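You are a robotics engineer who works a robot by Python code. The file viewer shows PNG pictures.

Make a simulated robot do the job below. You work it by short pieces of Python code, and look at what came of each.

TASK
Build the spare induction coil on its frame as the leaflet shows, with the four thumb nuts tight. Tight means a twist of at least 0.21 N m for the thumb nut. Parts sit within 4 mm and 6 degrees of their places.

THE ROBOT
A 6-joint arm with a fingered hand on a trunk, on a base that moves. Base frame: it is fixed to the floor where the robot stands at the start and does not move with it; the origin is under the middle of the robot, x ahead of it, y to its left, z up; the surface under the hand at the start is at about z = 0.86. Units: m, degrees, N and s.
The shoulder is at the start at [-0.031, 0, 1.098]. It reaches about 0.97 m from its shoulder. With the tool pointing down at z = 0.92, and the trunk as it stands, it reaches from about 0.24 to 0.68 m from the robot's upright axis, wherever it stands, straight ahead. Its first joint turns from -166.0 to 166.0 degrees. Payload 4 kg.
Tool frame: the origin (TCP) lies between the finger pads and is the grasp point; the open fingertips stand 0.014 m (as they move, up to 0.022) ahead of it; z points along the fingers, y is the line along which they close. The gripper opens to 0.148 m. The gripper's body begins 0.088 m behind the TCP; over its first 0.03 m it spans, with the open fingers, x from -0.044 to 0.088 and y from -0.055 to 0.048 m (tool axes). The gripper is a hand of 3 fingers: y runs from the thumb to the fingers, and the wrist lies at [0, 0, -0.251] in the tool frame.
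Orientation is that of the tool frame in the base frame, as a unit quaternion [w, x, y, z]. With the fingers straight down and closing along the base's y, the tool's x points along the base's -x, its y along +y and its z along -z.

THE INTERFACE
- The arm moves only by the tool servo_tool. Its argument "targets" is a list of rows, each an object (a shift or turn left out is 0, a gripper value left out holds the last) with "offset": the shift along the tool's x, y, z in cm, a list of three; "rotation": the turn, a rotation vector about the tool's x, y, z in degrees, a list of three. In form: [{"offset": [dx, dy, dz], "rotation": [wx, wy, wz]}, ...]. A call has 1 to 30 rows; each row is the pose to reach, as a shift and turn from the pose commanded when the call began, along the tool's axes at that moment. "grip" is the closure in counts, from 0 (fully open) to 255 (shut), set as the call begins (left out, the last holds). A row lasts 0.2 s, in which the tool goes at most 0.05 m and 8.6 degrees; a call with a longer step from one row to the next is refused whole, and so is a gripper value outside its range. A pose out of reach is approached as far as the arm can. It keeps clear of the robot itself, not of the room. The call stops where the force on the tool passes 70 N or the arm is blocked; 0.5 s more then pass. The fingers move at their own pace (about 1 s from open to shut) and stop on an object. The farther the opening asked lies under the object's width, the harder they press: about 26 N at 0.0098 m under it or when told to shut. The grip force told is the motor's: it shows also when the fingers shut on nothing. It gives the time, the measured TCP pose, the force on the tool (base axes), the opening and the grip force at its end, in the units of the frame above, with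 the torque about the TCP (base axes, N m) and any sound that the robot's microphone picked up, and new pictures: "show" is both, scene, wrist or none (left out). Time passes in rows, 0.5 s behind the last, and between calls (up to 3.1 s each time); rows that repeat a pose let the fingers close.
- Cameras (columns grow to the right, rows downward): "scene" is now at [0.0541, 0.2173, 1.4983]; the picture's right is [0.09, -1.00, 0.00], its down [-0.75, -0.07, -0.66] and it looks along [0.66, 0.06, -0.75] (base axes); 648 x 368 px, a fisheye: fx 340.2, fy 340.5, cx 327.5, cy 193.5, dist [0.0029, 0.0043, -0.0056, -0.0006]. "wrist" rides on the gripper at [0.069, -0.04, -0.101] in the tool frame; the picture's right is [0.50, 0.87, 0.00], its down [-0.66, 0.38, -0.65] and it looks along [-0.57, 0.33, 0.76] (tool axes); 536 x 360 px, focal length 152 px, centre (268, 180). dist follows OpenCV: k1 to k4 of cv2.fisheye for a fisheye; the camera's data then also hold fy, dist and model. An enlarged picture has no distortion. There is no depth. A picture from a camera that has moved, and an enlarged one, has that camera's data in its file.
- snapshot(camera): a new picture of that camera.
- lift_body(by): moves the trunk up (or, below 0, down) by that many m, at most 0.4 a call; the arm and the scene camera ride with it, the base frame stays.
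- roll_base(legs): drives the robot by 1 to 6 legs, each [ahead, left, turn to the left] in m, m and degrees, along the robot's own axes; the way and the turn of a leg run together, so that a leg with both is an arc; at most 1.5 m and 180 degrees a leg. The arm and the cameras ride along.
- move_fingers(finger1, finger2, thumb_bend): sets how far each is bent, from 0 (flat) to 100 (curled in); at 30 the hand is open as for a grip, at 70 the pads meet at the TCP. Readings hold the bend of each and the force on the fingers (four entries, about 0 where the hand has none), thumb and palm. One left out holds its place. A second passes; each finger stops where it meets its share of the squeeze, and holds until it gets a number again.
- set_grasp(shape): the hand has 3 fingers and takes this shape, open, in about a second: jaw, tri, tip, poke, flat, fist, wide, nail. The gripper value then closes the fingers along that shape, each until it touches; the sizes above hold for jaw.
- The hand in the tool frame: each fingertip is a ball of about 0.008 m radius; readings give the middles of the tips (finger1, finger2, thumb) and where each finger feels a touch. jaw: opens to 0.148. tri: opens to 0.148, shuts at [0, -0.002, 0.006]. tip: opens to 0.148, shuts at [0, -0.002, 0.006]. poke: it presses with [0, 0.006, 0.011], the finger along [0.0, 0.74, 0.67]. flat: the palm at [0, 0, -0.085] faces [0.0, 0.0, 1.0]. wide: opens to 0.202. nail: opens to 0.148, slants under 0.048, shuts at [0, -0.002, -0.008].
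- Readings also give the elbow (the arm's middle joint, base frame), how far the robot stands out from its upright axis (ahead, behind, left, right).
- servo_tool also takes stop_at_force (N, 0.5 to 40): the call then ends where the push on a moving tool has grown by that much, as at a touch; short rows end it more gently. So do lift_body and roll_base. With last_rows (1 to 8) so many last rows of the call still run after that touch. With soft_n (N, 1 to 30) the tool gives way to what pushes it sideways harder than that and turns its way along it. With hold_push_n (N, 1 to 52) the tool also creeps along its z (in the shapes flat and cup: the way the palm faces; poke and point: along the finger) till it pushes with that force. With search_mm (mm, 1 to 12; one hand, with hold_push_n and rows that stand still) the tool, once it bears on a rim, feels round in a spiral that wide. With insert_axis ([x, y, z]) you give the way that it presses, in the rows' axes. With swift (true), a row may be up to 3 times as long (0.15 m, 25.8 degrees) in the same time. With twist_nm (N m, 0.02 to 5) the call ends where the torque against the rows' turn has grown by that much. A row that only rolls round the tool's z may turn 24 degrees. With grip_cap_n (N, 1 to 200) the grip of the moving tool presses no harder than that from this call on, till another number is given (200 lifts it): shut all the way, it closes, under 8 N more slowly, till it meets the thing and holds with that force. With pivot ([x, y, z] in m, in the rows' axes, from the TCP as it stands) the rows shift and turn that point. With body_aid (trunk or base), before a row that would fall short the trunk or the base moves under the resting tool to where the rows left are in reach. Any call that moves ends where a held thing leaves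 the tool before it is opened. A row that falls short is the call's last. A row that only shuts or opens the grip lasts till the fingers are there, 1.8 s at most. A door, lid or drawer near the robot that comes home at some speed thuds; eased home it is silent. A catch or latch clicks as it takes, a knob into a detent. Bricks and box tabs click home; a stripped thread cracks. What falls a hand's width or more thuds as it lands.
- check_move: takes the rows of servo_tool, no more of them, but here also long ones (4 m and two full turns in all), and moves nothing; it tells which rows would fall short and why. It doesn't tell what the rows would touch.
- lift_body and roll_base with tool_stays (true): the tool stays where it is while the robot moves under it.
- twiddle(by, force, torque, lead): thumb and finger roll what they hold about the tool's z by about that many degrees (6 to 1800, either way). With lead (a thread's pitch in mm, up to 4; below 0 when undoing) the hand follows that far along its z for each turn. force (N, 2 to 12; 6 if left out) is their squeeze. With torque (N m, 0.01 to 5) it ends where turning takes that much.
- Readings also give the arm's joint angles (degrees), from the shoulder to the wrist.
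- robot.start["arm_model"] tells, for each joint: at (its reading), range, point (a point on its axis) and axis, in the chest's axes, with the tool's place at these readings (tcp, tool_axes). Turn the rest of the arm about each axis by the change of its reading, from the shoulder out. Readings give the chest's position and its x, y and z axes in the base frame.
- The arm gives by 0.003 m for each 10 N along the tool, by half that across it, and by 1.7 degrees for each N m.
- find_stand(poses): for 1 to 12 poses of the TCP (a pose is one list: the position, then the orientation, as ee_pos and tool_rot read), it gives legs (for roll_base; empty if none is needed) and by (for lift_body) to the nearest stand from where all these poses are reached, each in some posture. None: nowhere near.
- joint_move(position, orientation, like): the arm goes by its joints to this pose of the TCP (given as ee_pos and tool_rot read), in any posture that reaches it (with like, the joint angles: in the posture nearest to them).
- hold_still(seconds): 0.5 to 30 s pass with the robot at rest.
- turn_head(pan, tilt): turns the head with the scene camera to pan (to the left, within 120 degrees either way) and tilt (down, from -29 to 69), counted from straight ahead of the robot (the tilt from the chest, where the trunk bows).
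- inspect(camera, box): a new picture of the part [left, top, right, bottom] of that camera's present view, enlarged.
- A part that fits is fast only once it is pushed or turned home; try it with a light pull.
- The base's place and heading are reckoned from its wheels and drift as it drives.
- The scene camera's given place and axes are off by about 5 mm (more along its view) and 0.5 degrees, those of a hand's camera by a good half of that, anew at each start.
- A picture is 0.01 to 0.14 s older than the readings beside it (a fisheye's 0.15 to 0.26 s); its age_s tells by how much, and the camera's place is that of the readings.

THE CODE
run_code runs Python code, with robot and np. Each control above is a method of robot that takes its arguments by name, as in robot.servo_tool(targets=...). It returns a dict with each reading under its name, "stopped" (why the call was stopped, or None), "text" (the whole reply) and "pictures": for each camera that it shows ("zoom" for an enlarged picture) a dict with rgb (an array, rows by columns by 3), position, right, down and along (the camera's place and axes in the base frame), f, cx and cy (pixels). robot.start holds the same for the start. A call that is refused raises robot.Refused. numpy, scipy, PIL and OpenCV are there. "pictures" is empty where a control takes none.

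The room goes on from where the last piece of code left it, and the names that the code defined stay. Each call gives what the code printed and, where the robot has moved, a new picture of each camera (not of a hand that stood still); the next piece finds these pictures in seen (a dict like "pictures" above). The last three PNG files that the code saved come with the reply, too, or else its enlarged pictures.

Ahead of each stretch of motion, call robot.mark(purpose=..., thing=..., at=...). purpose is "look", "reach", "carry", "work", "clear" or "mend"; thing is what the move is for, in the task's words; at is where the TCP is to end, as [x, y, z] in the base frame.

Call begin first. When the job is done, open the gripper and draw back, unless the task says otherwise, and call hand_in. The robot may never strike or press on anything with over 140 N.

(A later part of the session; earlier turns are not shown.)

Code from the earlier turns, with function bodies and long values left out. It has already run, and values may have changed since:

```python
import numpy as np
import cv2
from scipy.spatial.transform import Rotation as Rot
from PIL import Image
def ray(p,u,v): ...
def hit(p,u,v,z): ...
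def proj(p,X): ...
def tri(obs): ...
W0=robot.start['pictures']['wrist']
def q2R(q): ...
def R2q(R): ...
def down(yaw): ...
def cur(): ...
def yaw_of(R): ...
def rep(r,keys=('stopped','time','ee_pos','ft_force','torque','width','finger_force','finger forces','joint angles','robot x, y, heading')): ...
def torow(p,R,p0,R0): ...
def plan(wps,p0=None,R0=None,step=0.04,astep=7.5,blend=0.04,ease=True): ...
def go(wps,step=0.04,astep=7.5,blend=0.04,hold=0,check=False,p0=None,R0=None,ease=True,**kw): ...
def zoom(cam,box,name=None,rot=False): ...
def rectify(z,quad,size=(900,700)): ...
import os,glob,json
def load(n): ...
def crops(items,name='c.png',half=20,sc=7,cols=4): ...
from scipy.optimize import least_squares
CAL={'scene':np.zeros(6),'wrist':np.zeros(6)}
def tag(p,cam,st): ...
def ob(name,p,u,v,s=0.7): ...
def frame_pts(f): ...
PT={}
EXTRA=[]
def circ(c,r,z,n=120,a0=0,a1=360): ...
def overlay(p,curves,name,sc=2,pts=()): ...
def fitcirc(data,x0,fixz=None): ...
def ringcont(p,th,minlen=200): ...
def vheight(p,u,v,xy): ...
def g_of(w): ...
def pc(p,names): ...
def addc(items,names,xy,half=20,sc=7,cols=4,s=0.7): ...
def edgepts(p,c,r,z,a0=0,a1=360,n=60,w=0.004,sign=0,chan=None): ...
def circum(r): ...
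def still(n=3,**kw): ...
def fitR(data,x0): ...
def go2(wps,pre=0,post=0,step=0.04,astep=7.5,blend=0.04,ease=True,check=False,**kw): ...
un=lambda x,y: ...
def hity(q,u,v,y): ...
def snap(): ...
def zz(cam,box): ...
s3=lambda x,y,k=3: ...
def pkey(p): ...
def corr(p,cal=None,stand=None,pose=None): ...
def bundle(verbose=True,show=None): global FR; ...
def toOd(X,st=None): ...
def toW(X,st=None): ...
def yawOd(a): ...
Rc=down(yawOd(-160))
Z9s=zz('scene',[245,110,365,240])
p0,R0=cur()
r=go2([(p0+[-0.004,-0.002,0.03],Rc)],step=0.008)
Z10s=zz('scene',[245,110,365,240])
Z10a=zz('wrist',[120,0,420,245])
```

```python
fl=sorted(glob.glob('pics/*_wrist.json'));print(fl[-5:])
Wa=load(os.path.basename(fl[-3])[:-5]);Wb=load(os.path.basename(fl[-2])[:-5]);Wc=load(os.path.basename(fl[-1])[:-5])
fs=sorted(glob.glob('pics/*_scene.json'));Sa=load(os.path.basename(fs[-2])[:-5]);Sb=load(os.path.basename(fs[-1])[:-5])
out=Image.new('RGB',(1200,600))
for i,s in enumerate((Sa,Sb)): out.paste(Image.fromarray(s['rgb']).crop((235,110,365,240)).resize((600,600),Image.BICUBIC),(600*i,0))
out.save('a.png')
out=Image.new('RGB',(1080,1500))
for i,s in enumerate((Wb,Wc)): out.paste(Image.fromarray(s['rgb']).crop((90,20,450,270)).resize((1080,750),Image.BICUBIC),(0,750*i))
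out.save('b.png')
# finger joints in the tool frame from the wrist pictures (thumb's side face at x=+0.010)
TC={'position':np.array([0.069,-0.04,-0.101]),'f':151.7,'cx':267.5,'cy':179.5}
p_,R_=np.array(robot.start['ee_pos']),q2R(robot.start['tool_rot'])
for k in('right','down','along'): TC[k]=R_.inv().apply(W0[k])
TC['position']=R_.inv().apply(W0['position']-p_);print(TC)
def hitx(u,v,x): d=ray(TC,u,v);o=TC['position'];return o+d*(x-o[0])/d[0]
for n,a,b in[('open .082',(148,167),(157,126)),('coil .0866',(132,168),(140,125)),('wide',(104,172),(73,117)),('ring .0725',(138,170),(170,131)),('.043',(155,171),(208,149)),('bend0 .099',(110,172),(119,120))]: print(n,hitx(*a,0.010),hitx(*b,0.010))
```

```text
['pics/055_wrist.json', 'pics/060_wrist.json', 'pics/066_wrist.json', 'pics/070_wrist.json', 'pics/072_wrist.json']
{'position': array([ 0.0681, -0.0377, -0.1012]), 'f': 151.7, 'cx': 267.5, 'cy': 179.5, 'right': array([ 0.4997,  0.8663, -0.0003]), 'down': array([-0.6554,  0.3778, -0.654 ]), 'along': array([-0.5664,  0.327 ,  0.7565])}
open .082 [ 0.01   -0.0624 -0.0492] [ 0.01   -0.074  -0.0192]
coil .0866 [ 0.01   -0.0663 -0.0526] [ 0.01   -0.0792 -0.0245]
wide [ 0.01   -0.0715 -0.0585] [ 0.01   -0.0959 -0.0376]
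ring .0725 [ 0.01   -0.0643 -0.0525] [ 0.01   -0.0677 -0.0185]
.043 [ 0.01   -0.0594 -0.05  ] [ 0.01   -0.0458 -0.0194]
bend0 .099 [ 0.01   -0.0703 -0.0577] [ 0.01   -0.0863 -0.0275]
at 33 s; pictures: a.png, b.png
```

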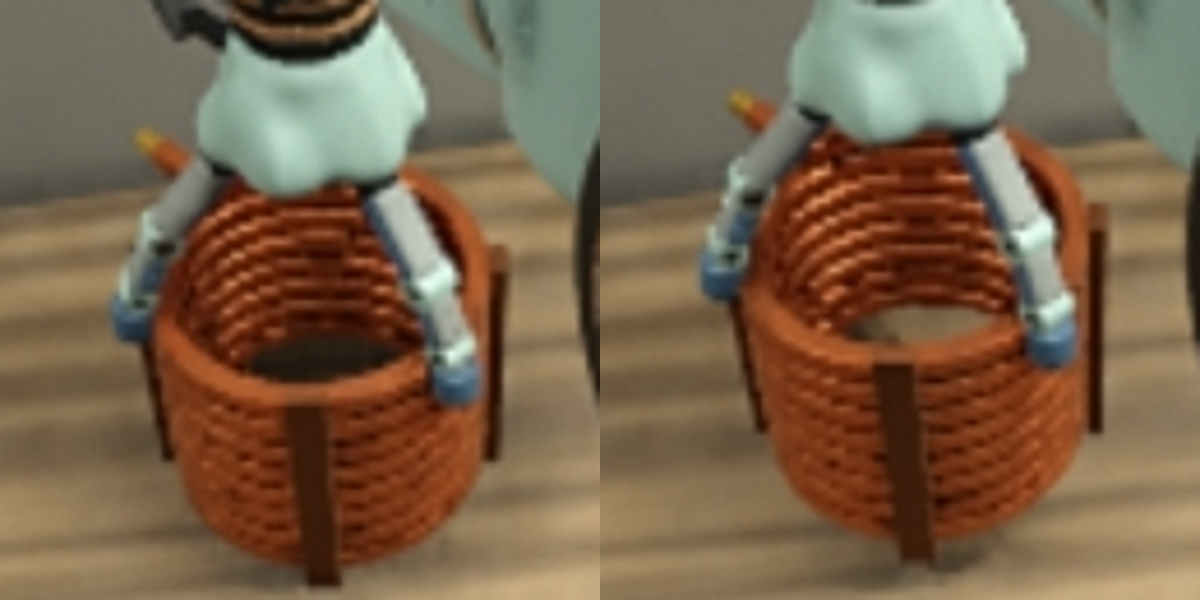

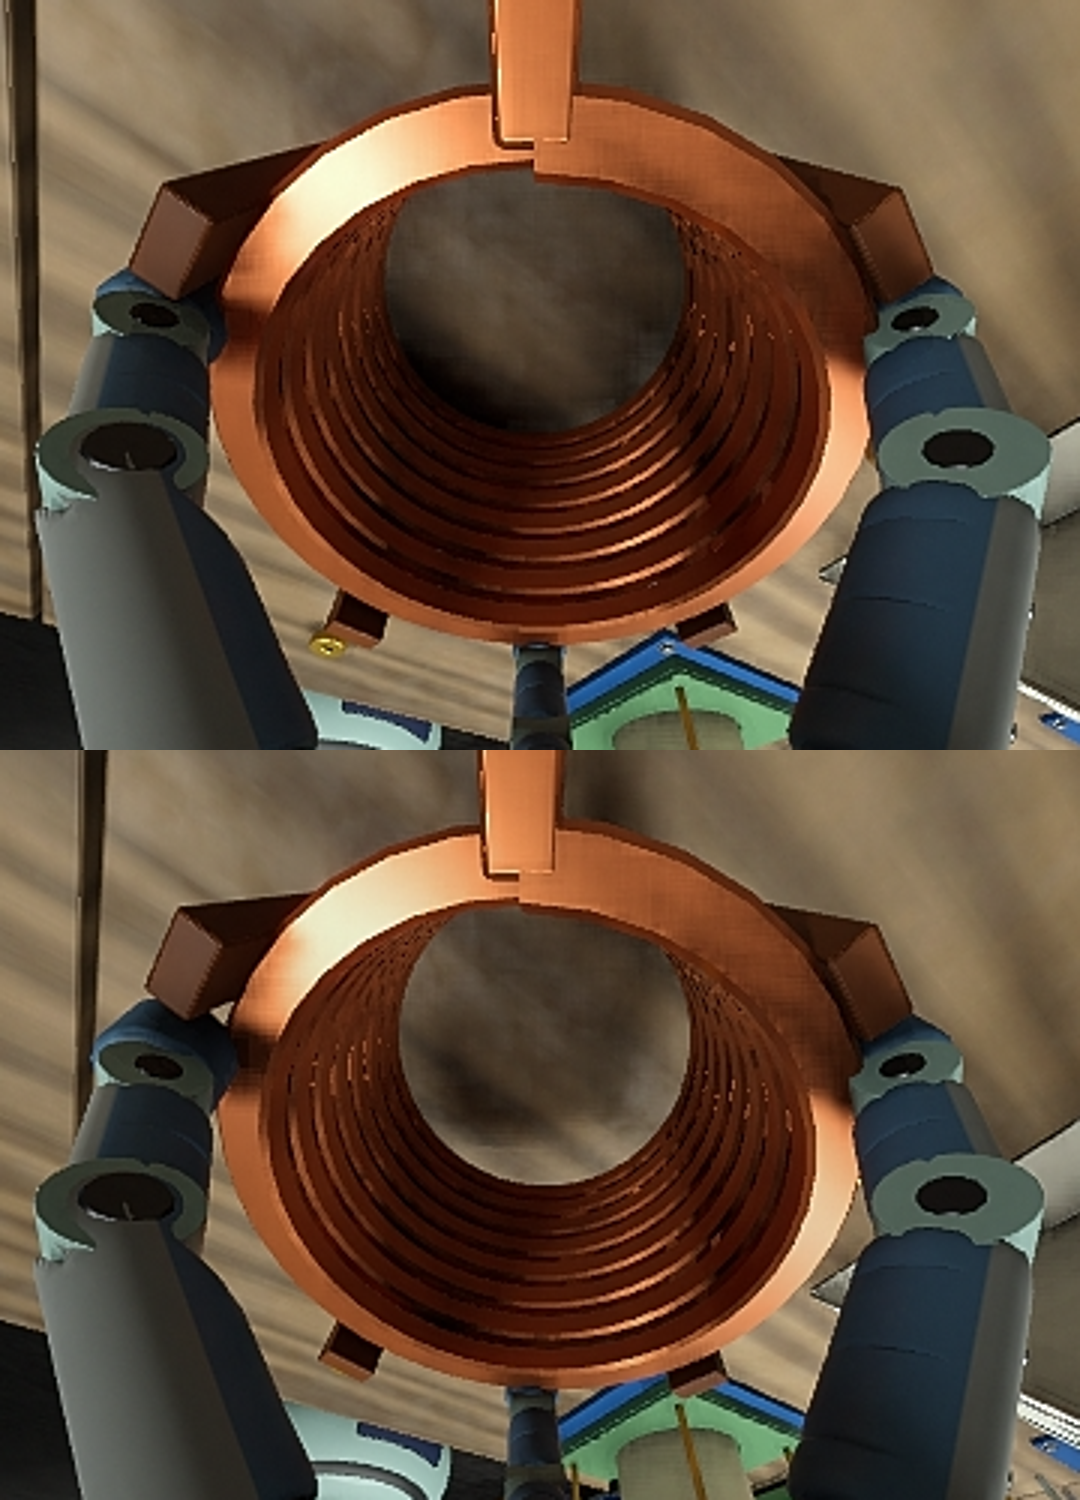

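```python
r=robot.snapshot(camera='wrist');print({k:v for k,v in r.items() if k not in('pictures','text')})
for n,a,b in[('cA',None,(418,901)),('cB',(597,575),(855,616)),('cC',(678,145),(512,354)),('cD',(38,118),(86,597))]:
    if a: ob(n,Z10a,*s3(*a,2),1)
    ob(n,Z10s,*s3(*b,2),1)
ob('n3',Z10a,*s3(873,467,2));ob('n2',Z10a,*s3(652,616,2))
PT['cA']=hit(corr(Z10s),*s3(418,901,2),1.001)
EXTRA.append(lambda P,f:[(P['cA'][2]-P['cB'][2])/0.0005,(P['cC'][2]-P['cD'][2])/0.0005,(P['cC'][2]-P['cB'][2])/0.0005])
bundle(show=['cA','cB','cC','cD','n3'])
P=np.array([PT[k] for k in('cA','cB','cC','cD')]);cc=P.mean(0);print(cc,np.linalg.norm((P-cc)[:,:2],axis=1),np.degrees(np.arctan2(*(P-cc)[:,[1,0]].T)),toOd(cc))
c=toOd(cc)
go2([([c[0],c[1],1.04],down(-161)),([c[0],c[1],0.98],down(-161))],check=True)
```

```text
{'stopped': None, 'taken': ''}
cal {'scene': (array([ 0.11, -0.42, -0.01]), array([ 2.1,  4.4, -0.4])), 'wrist': (array([ 0.06, -0.03,  0.02]), array([-1.1,  0.7, -1.5]))}
frame [0.5171 0.0267 0.2707 0.1039 0.114  0.8774 0.0819 0.0817 1.0759 0.8933] 15.51
stands {0: (array([0., 0.]), np.float64(0.0)), 1: (array([ 0.0004, -0.0017]), np.float64(0.09))}
cA [0.5884 0.5026 1.0021] [0.0015 0.0013 0.0023]
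cB [0.6759 0.4239 1.0021] [0.0013 0.0012 0.0023]
cC [0.7548 0.5112 1.0022] [0.0014 0.0013 0.0023]
cD [0.6675 0.5902 1.0022] [0.0015 0.0014 0.0023]
n3 [0.7964 0.2777 0.8786] [0.0011 0.0009 0.0023]
rms 0.54 [(25, 'tNL', array([-2.8,  0.8])), (81, 'n2', array([1.2, 3. ]))]
[0.6716 0.507  1.0021] [0.0834 0.0831 0.0832 0.0833] [-176.9758  -87.0312    2.933    92.8746] [0.672  0.5076 1.0021]
4 every row is in reach
fingertips at the last pose, as now bent (base frame): [[0.677, 0.507, 0.97], [0.663, 0.502, 0.97], [0.663, 0.524, 0.971]]
at 33 s; pictures: scene, wrist
```

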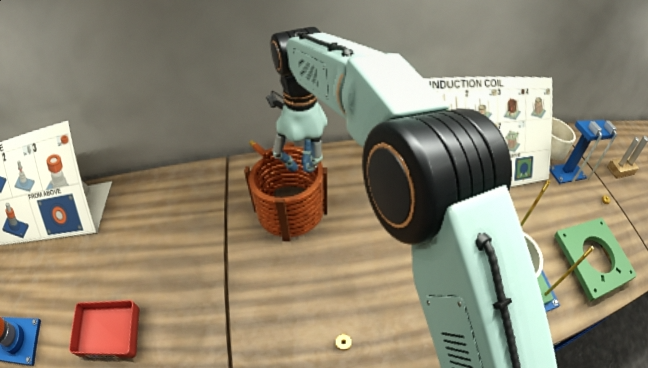

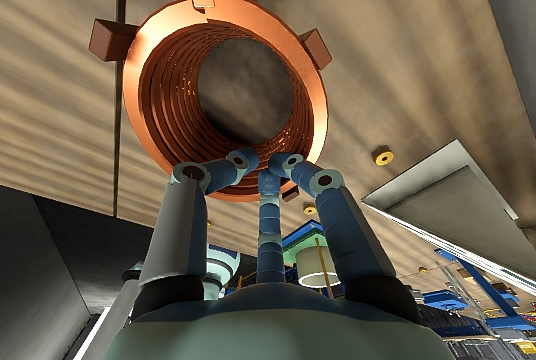

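```python
Rc=down(yawOd(-162.1))
robot.mark(purpose='mend',thing='coil',at=[c[0],c[1],0.968])
r=go2([([c[0],c[1],1.032],Rc)],step=0.02);print(r['fingertips'])
r=rep(robot.set_grasp(shape='flat'));print(r['fingertips'],r['bend'])
z=zz('scene',[230,90,370,240])
```

```text
stopped: stopped in row 1: the held thing left the tool; the commanded pose is now the measured one | time: 33.8 | ee_pos: [0.6831, 0.4664, 1.0091] | ft_force: [0.7, -0.7, -0.5] | torque: [0.03, 0.05, 0.01] | width: 0.0 | finger_force: 21.9 | finger forces: [0.0, 0.1, 0.0, 0.0, 0.0, 0.1] | joint angles: [-29.3, 44.6, 0.0, 49.9, -4.2, 78.0, 99.9] | robot x, y, heading: [0.1215, 0.1586, -0.2] | yaw -160.3 z-axis [-0.006  0.001 -1.   ]
    joints allow a turn about the tool's z of : [70.0, -270.0]
    stopped in row 1 : the held thing left the tool; the commanded pose is now the measured one
[[0.0066, 0.0046, 0.0075], [-0.0075, 0.0035, 0.0074], [-0.0004, -0.0083, 0.0063]]
stopped: None | time: 34.8 | ee_pos: [0.683, 0.4667, 1.0092] | ft_force: [-1.4, 0.1, -0.3] | torque: [0.0, 0.04, 0.0] | width: 0.142 | finger_force: 0.1 | finger forces: [0.0, 0.0, 0.1, 0.0, 0.0, 0.1] | joint angles: [-29.3, 44.6, 0.0, 49.9, -4.2, 78.0, 99.9] | robot x, y, heading: [0.1215, 0.1587, -0.2] | yaw -160.3 z-axis [-0.006  0.001 -1.   ]
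[[0.0143, 0.0143, 0.015], [-0.0161, 0.0104, 0.0148], [0.0005, 0.0321, -0.0086]] [60.0, 60.0, 77.0]
at 35 s; pictures: scene, wrist, 080_zoom.png
```

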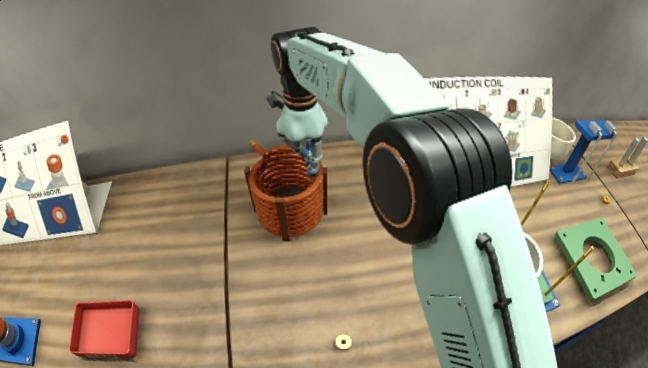

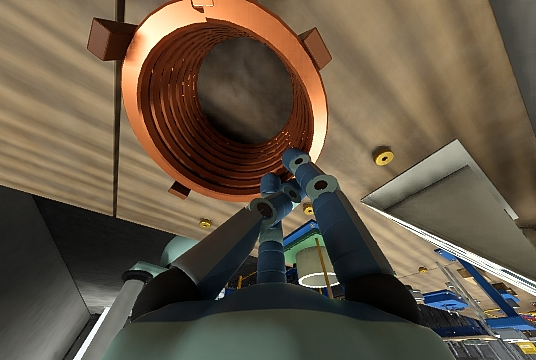

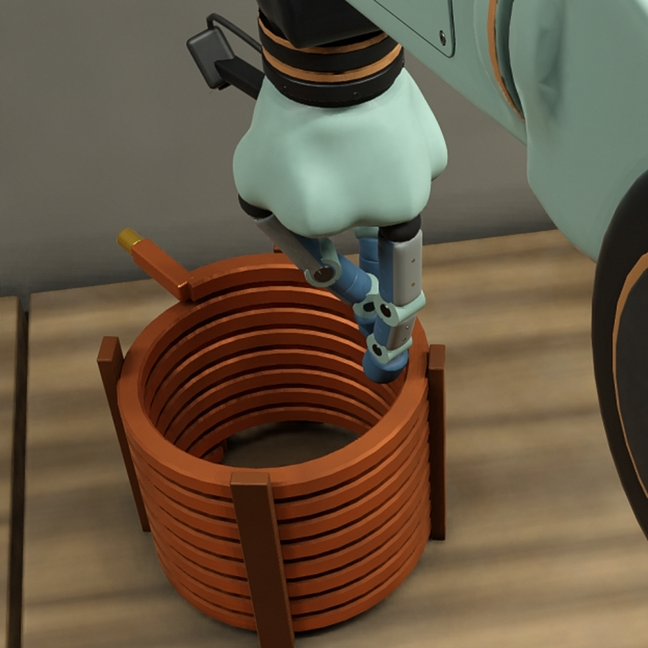

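```python
p0,_=cur()
r=go2([(p0+[-0.004,0.012,0.02],Rc),([c[0],c[1],1.042],Rc)],step=0.02,blend=0.01);assert not r['stopped']
r=rep(robot.set_grasp(shape='jaw'))
r=go2([([c[0],c[1],1.02],Rc),([c[0],c[1],0.972],Rc)],pre=2,step=0.015,grip=g_of(0.07));print(r['fingertips'])
z=zz('scene',[230,110,350,240])
```

```text
stopped: None | time: 36.0 | ee_pos: [0.6714, 0.5069, 1.0422] | ft_force: [-0.3, -0.1, 0.2] | torque: [-0.02, -0.01, 0.0] | width: 0.142 | finger_force: 0.1 | finger forces: [0.0, 0.0, 0.1, 0.1, 0.0, 0.0] | joint angles: [-33.3, 47.0, 0.0, 40.4, -4.8, 85.0, 105.3] | robot x, y, heading: [0.1215, 0.1587, -0.2] | yaw -162.3 z-axis [ 0.001  0.004 -1.   ]
    joints allow a turn about the tool's z of : [60.0, -270.0]
stopped: None | time: 36.9 | ee_pos: [0.6714, 0.5067, 1.0422] | ft_force: [-0.3, -0.6, 0.1] | torque: [-0.03, -0.02, 0.06] | width: 0.148 | finger_force: 0.0 | finger forces: [0.1, 0.0, 0.0, 0.1, 0.0, 0.0] | joint angles: [-33.2, 47.0, 0.0, 40.4, -4.8, 85.0, 105.2] | robot x, y, heading: [0.1215, 0.1587, -0.2] | yaw -162.3 z-axis [ 0.001  0.004 -1.   ]
stopped: None | time: 40.3 | ee_pos: [0.6723, 0.5088, 0.974] | ft_force: [-1.4, 0.7, 0.8] | torque: [-0.03, -0.08, -0.01] | width: 0.0697 | finger_force: 0.0 | finger forces: [1.9, 0.1, 0.0, 0.0, 0.0, 0.0] | joint angles: [-32.9, 48.8, 0.0, 48.4, -5.4, 75.4, 105.9] | robot x, y, heading: [0.1215, 0.1587, -0.2] | yaw -162.2 z-axis [ 0.003 -0.008 -1.   ]
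    touch : [[0.0574, 0.0332, -0.0221], None, None]
    joints allow a turn about the tool's z of : [60.0, -270.0]
[[0.037, 0.0211, 0.0062], [-0.0364, 0.0213, 0.006], [0.0, -0.0433, 0.0057]]
at 40 s; pictures: scene, wrist, 085_zoom.png
```

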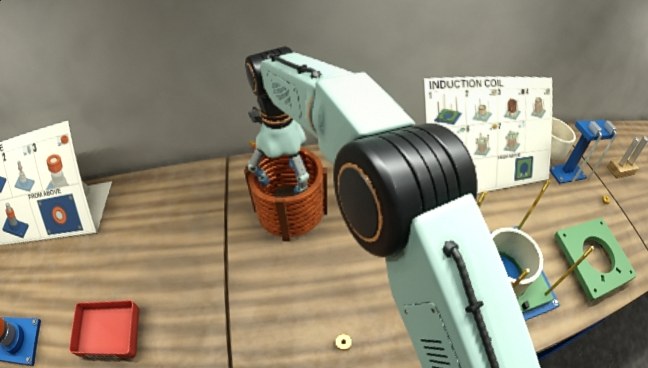

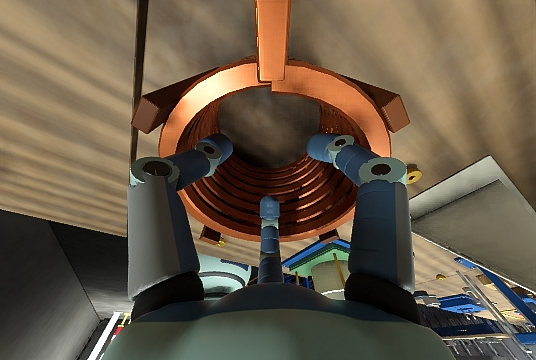

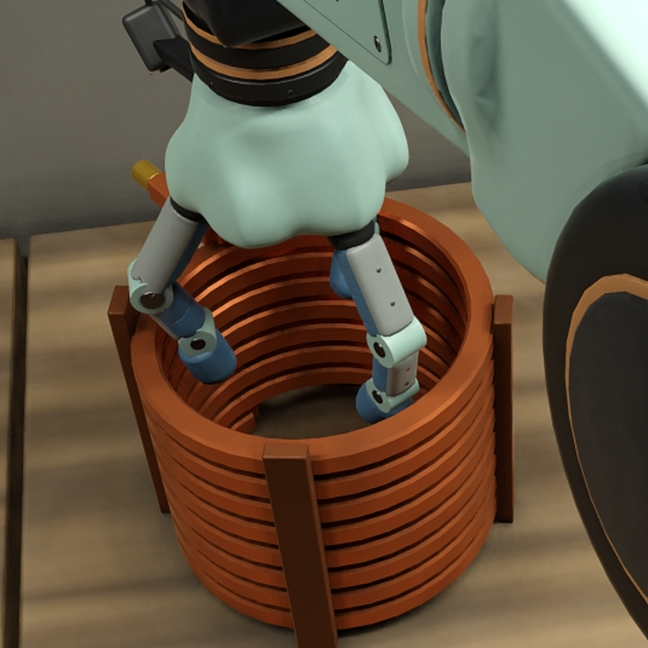

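```python
r=still(2,grip=0);print(r['fingertips'],r['bend'])
z=zz('scene',[230,110,350,240])
```

```text
stopped: None | time: 46.0 | ee_pos: [0.6724, 0.5082, 0.9738] | ft_force: [-3.2, 0.4, 3.0] | torque: [0.16, -0.27, 0.13] | width: 0.1289 | finger_force: 0.0 | finger forces: [37.8, 37.3, 0.0, 0.1, 49.7, 0.0] | joint angles: [-32.7, 48.4, 0.0, 49.0, -5.0, 74.8, 105.5] | robot x, y, heading: [0.1215, 0.1586, -0.2] | yaw -162.2 z-axis [ 0.006  0.003 -1.   ]
    mean force : [-2.14, -0.74, 3.64]
    touch : [[0.0559, 0.0378, 0.0118], [-0.0604, 0.036, -0.01], [0.0001, -0.0667, -0.0111]]
    joints allow a turn about the tool's z of : [60.0, -270.0]
[[0.0526, 0.0307, 0.0142], [-0.0536, 0.0311, 0.0122], [-0.0005, -0.059, 0.0106]] [40.0, 40.0, 53.0]
at 46 s; pictures: scene, wrist, 088_zoom.png
```

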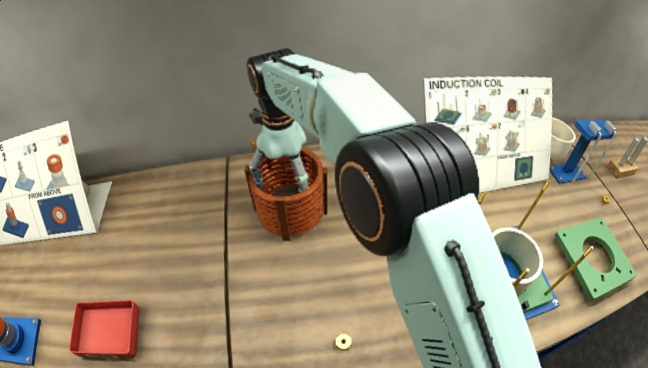

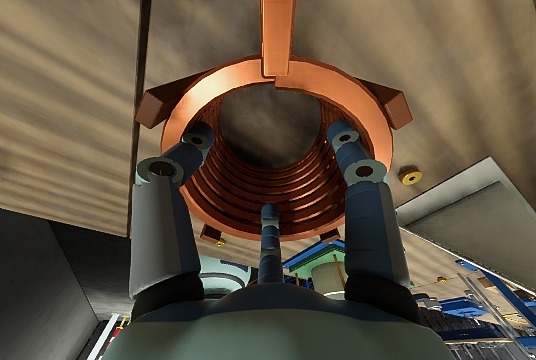

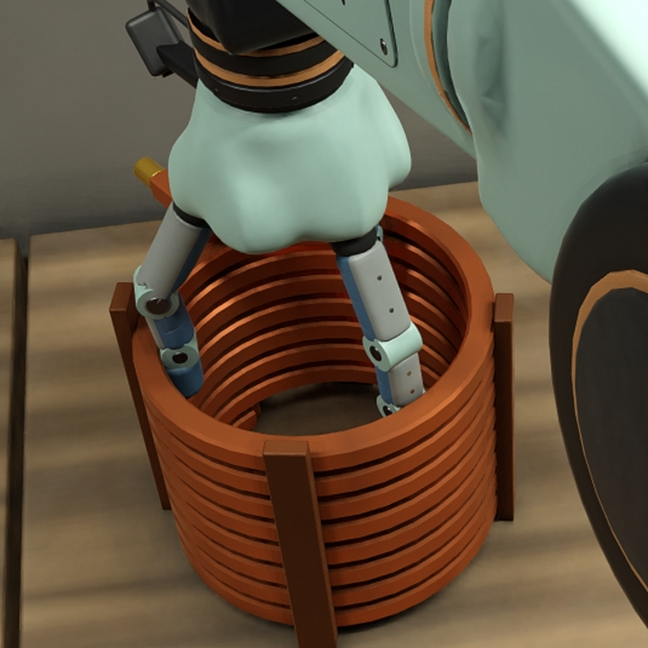

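```python
Zi0=zz('wrist',[120,20,420,250])
p0,R0=cur()
robot.mark(purpose='carry',thing='coil',at=[0.517,0.027,1.003])
r=go2([(p0+[-0.002,-0.001,0.014],Rc)],step=0.005,post=3);print(r['fingertips'])
Zi1=zz('wrist',[120,20,420,250])
```

```text
stopped: None | time: 50.0 | ee_pos: [0.6717, 0.5081, 0.9814] | ft_force: [0.0, -0.1, -16.3] | torque: [0.01, 0.01, 0.0] | width: 0.1315 | finger_force: 0.2 | finger forces: [28.3, 31.7, 0.0, 0.0, 39.8, 0.0] | joint angles: [-32.9, 48.5, 0.0, 47.5, -5.0, 77.1, 105.6] | robot x, y, heading: [0.1215, 0.1587, -0.2] | yaw -162.2 z-axis [-0.007 -0.007 -1.   ]
    mean force : [0.05, -0.15, -16.48]
    touch : [[0.0556, 0.0385, 0.0125], [-0.062, 0.0316, 0.0111], [-0.0013, -0.0681, -0.005]]
    joints allow a turn about the tool's z of : [60.0, -270.0]
[[0.0511, 0.0321, 0.0145], [-0.0552, 0.0303, 0.0139], [-0.0004, -0.0592, 0.01]]
at 50 s; pictures: scene, wrist, 090_zoom.png, 092_zoom.png
```

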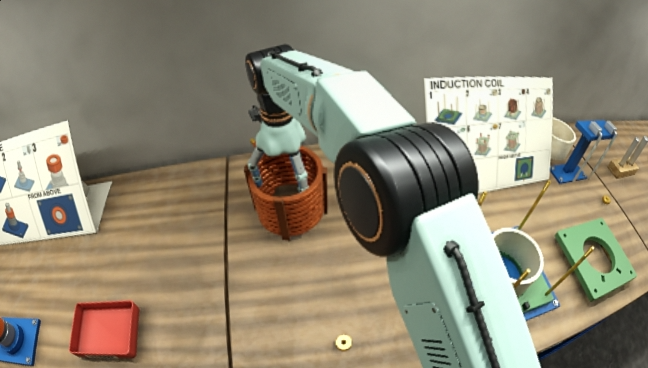

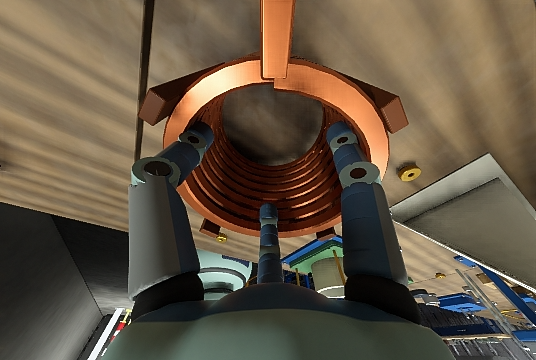

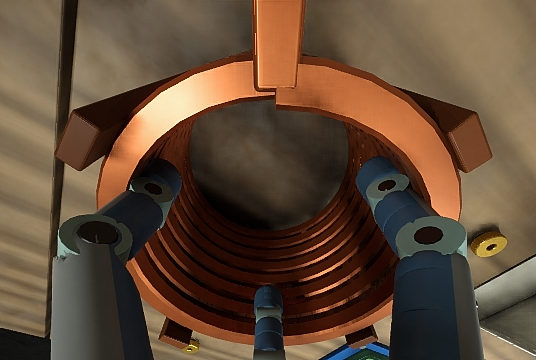

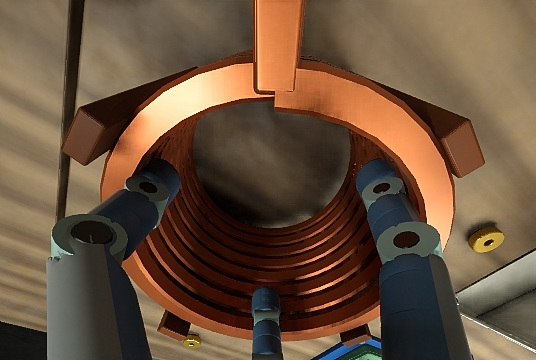

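```python
r=rep(robot.hold_still(seconds=1.5));print(r['fingertips'])
Zi2=zz('wrist',[120,20,420,250])
def shifts(A,B,pts,h=16):
    a=cv2.cvtColor(np.array(A['rgb'],np.uint8),cv2.COLOR_RGB2GRAY).astype(np.float32);b=cv2.cvtColor(np.array(B['rgb'],np.uint8),cv2.COLOR_RGB2GRAY).astype(np.float32)
    out=[]
    for u,v in pts:
        t=a[v-h:v+h,u-h:u+h];m=cv2.matchTemplate(b[max(0,v-h-14):v+h+14,u-h-14:u+h+14],t,cv2.TM_CCOEFF_NORMED);_,mx,_,l=cv2.minMaxLoc(m);out.append((l[0]-14,l[1]-min(14,v-h),round(mx,2)))
    return out
print(shifts(Zi1,Zi2,[(82,130),(460,140),(275,95),(175,325),(365,330)]))
print(shifts(Zi0,Zi1,[(75,135),(470,135),(275,95),(175,330),(362,332)]))
```

```text
stopped: None | time: 53.6 | ee_pos: [0.6706, 0.5082, 0.982] | ft_force: [0.7, -0.7, -14.1] | torque: [0.04, -0.28, -0.02] | width: 0.1315 | finger_force: 0.0 | finger forces: [32.2, 33.9, 0.0, 0.0, 37.9, 0.0] | joint angles: [-32.9, 48.1, 0.0, 48.1, -5.2, 76.4, 105.8] | robot x, y, heading: [0.1215, 0.1587, -0.2] | yaw -162.3 z-axis [ 0.001 -0.004 -1.   ]
    mean force : [-0.02, -0.11, -14.38]
    touch : [[0.0541, 0.0379, 0.0132], [-0.0576, 0.0359, 0.0121], [0.0006, -0.0682, -0.0057]]
[[0.0514, 0.0301, 0.0142], [-0.0522, 0.0304, 0.0129], [0.0001, -0.0603, 0.0098]]
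[(0, -3, 0.96), (-9, -14, 0.67), (-4, -10, 0.77), (2, 1, 0.89), (3, -8, 0.8)]
[(6, -3, 0.97), (-7, 6, 0.87), (-1, 2, 0.88), (-1, -8, 0.91), (-6, -2, 0.86)]
at 54 s; pictures: scene, wrist, 095_zoom.png
```

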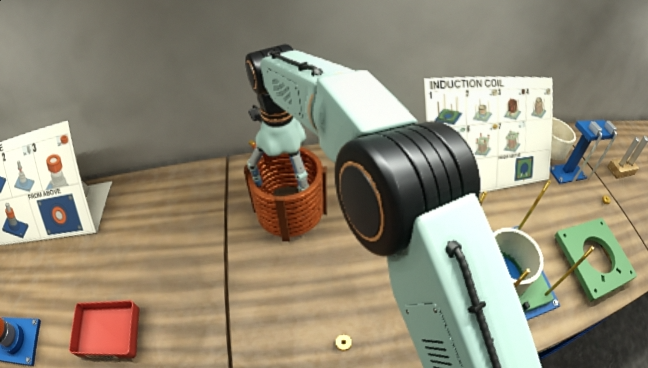

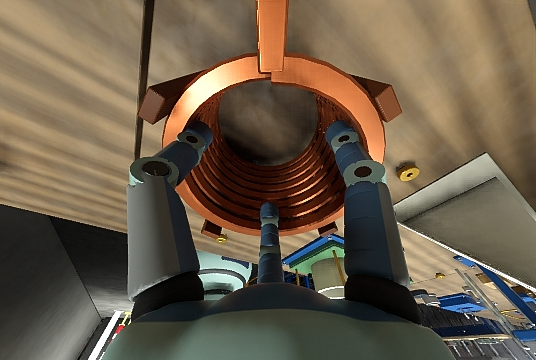

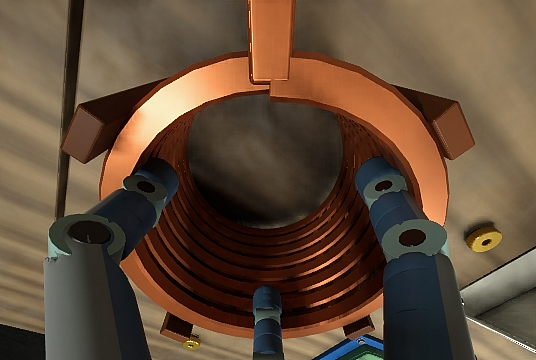

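```python
it=[(Zi0,77,135),(Zi0,470,137),(Zi0,177,333),(Zi0,360,335),(Zi1,83,132),(Zi1,463,143),(Zi1,175,325),(Zi1,355,333),(Zi2,83,129),(Zi2,455,128),(Zi2,177,326),(Zi2,358,325)]
crops(it,'a.png',half=40,sc=4)
```

```text
at 54 s; pictures: a.png
```

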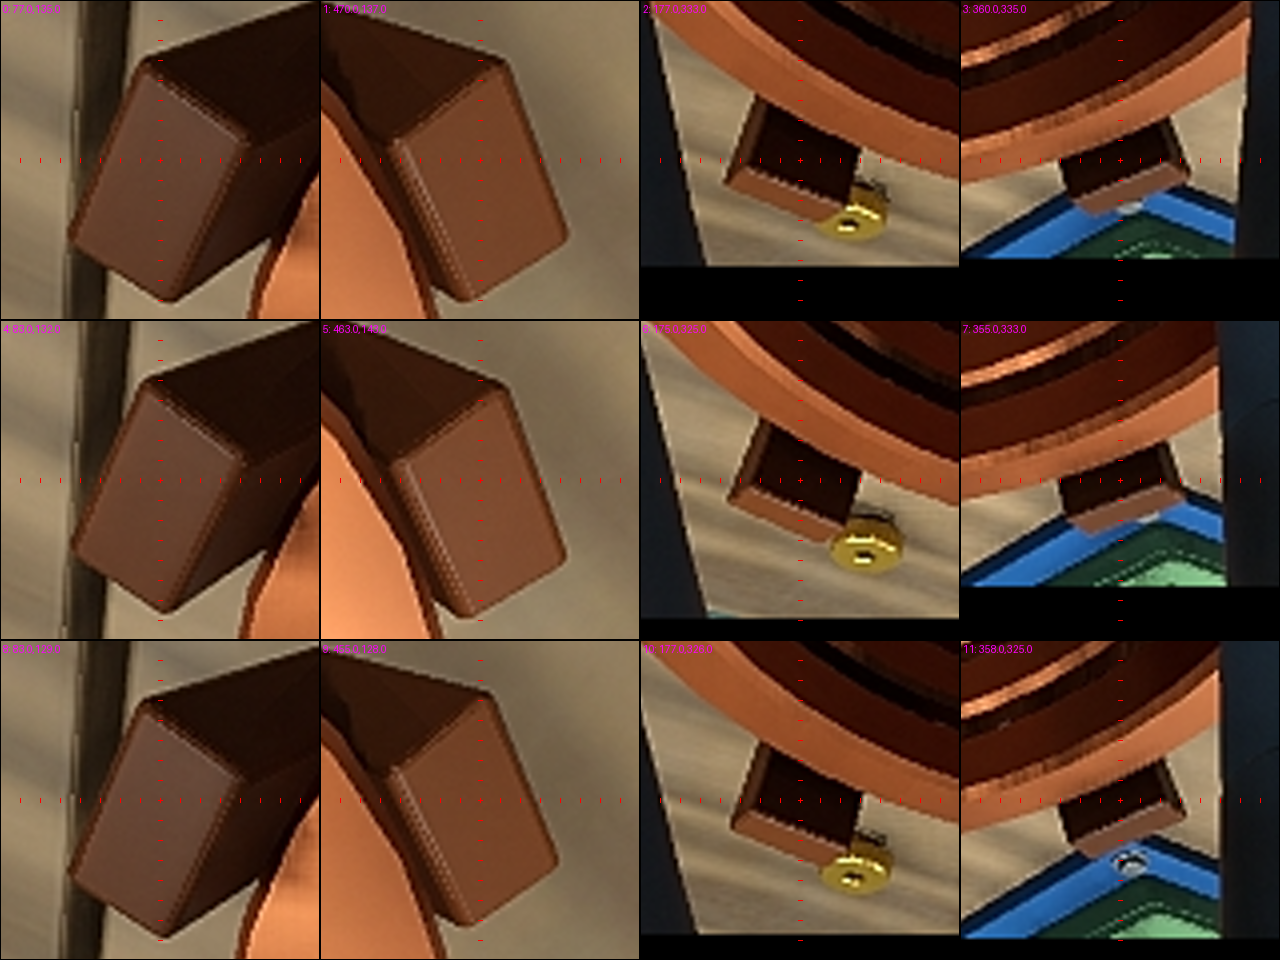

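```python
def toolcam(p):
    """camera of a wrist picture expressed in the tool frame (with calibration)"""
    A=np.array([TC['right'],TC['down'],TC['along']]).T;U_,_,Vt=np.linalg.svd(A);A=U_@Vt;c=CAL['wrist']
    o=TC['position']+A@c[3:];A=A@Rot.from_rotvec(c[:3]).as_matrix()
    return dict(position=o,right=A[:,0],down=A[:,1],along=A[:,2],f=p['f'],cx=p['cx']-0.5,cy=p['cy']-0.5)
def diag(A,B,C,D):
    h=lambda p:np.r_[p,1.];x=np.cross(np.cross(h(A),h(C)),np.cross(h(B),h(D)));return x[:2]/x[2]
STV=np.array([[0.0832*np.cos(a),0.0832*np.sin(a),0] for a in np.radians([-75,15,195,105])])  # left,right,far-left,far-right in tool axes
def coilpose(p,uv):
    q=toolcam(p)
    f=lambda x:(proj(q,Rot.from_rotvec(x[3:]).apply(STV)+x[:3])-uv).ravel()
    r=least_squares(f,[0,0,-0.025,0,0,0],x_scale=0.01);x=r.x
    zf=(Rot.from_rotvec(x[3:]).apply([[0.068*np.cos(a),0.068*np.sin(a),0] for a in np.radians([30,150,-90])])+x[:3])[:,2]
    print('top centre',(x[:3]*1000).round(1),'rot',np.degrees(x[3:]).round(2),'top z at f1,f2,th',(zf*1000).round(1),'res',abs(r.fun).max().round(1));return x
rows=[[diag((147,58),(250,140),(172,302),(68,242)),diag((502,58),(395,142),(467,302),(570,237)),(785,195),(1128,187)],
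[diag((147,380),(244,461),(167,614),(71,553)),diag((501,383),(396,463),(465,619),(567,559)),(787,513),(1128,510)],
[diag((147,699),(244,778),(167,938),(69,877)),diag((490,692),(391,769),(465,927),(558,863)),(790,841),(1127,829)]]
UVS=[]
for j,row in enumerate(rows):
    uv=np.array([[it[4*j+i][1]+(row[i][0]-320*i-160)/4,it[4*j+i][2]+(row[i][1]-320*j-160)/4] for i in range(4)]);UVS.append(uv)
    coilpose(it[4*j][0],uv)
```

```text
top centre [ -1.    4.  -28.2] rot [ 0.26 -0.06  0.47] top z at f1,f2,th [-28.  -28.1 -28.5] res 0.3
top centre [ -2.7   2.9 -25.2] rot [-1.14  1.55  1.25] top z at f1,f2,th [-27.5 -24.3 -23.9] res 0.4
top centre [ -0.5   2.9 -22.8] rot [ 0.71 -1.35 -0.06] top z at f1,f2,th [-21.  -23.7 -23.6] res 0.2
at 54 s; pictures: none, as the robot has not moved
```

```python
p0,R0=cur()
W=[(p0+[-0.01,-0.006,0.028],down(-158)),([0.55,0.39,1.012],down(-85))]
r=go2(W,step=0.014,astep=6.5,blend=0.02);print(r['fingertips'])
Zi3=zz('wrist',[120,20,420,250])
print(shifts(Zi2,Zi3,[(82,130),(455,130),(275,90),(175,325),(360,325)]))
```

```text
stopped: None | time: 59.3 | ee_pos: [0.5491, 0.391, 1.0188] | ft_force: [-0.2, 0.1, 0.2] | torque: [0.02, 0.01, 0.02] | width: 0.1358 | finger_force: 0.1 | finger forces: [0.0, 0.0, 0.1, 0.1, 0.1, 0.1] | joint angles: [-28.9, 18.1, 0.0, 95.9, -4.5, 58.4, 25.6] | robot x, y, heading: [0.1215, 0.1588, -0.2] | yaw -85.1 z-axis [-0.003  0.006 -1.   ]
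    joints allow a turn about the tool's z of : [140.0, -190.0]
[[0.0841, 0.0524, -0.0045], [-0.0828, 0.0528, -0.0019], [-0.0003, -0.0996, -0.0038]]
[(14, -14, 0.21), (-4, 14, -0.0), (14, -10, 0.53), (5, -8, 0.57), (14, 14, 0.26)]
at 59 s; pictures: scene, wrist, 098_zoom.png
```

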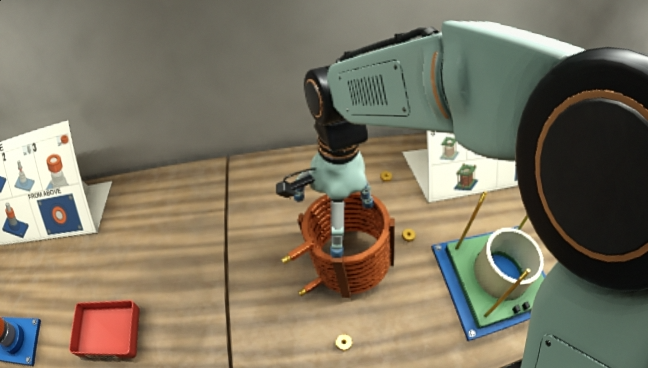

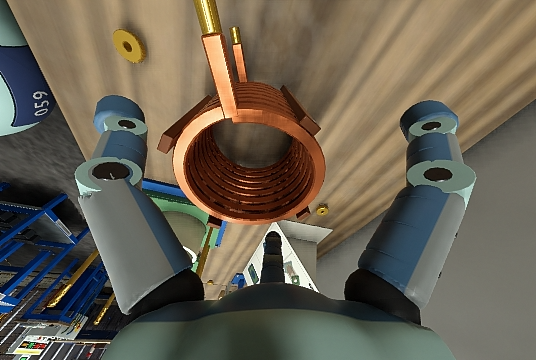

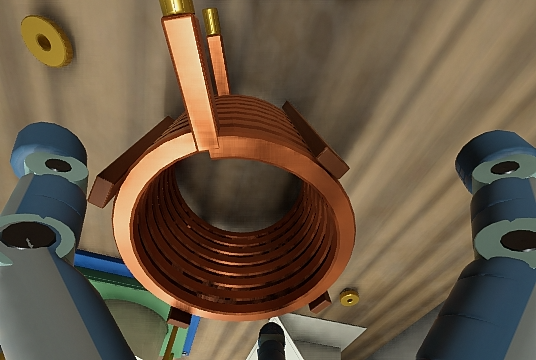

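```python
S11,W11=snap()
Z11s=zz('scene',[270,165,410,305]);Z11w=zz('wrist',[150,0,350,235])
tag(Wb,'wrist',1);tag(Wc,'wrist',1)
it=[(Wb,148,100),(Wb,387,98),(Wb,208,231),(Wb,325,231),(Wc,152,91),(Wc,381,94),(Wc,204,224),(Wc,322,231)]
crops(it,'a.png',half=32,sc=5)
Image.fromarray(np.array(Z11s['rgb'],np.uint8)).resize((1296,1296),Image.BICUBIC).save('b.png')
Image.fromarray(np.array(Z11w['rgb'],np.uint8)).resize((1608,1080),Image.BICUBIC).save('c.png')
```

```text
at 60 s; pictures: a.png, b.png, c.png
```

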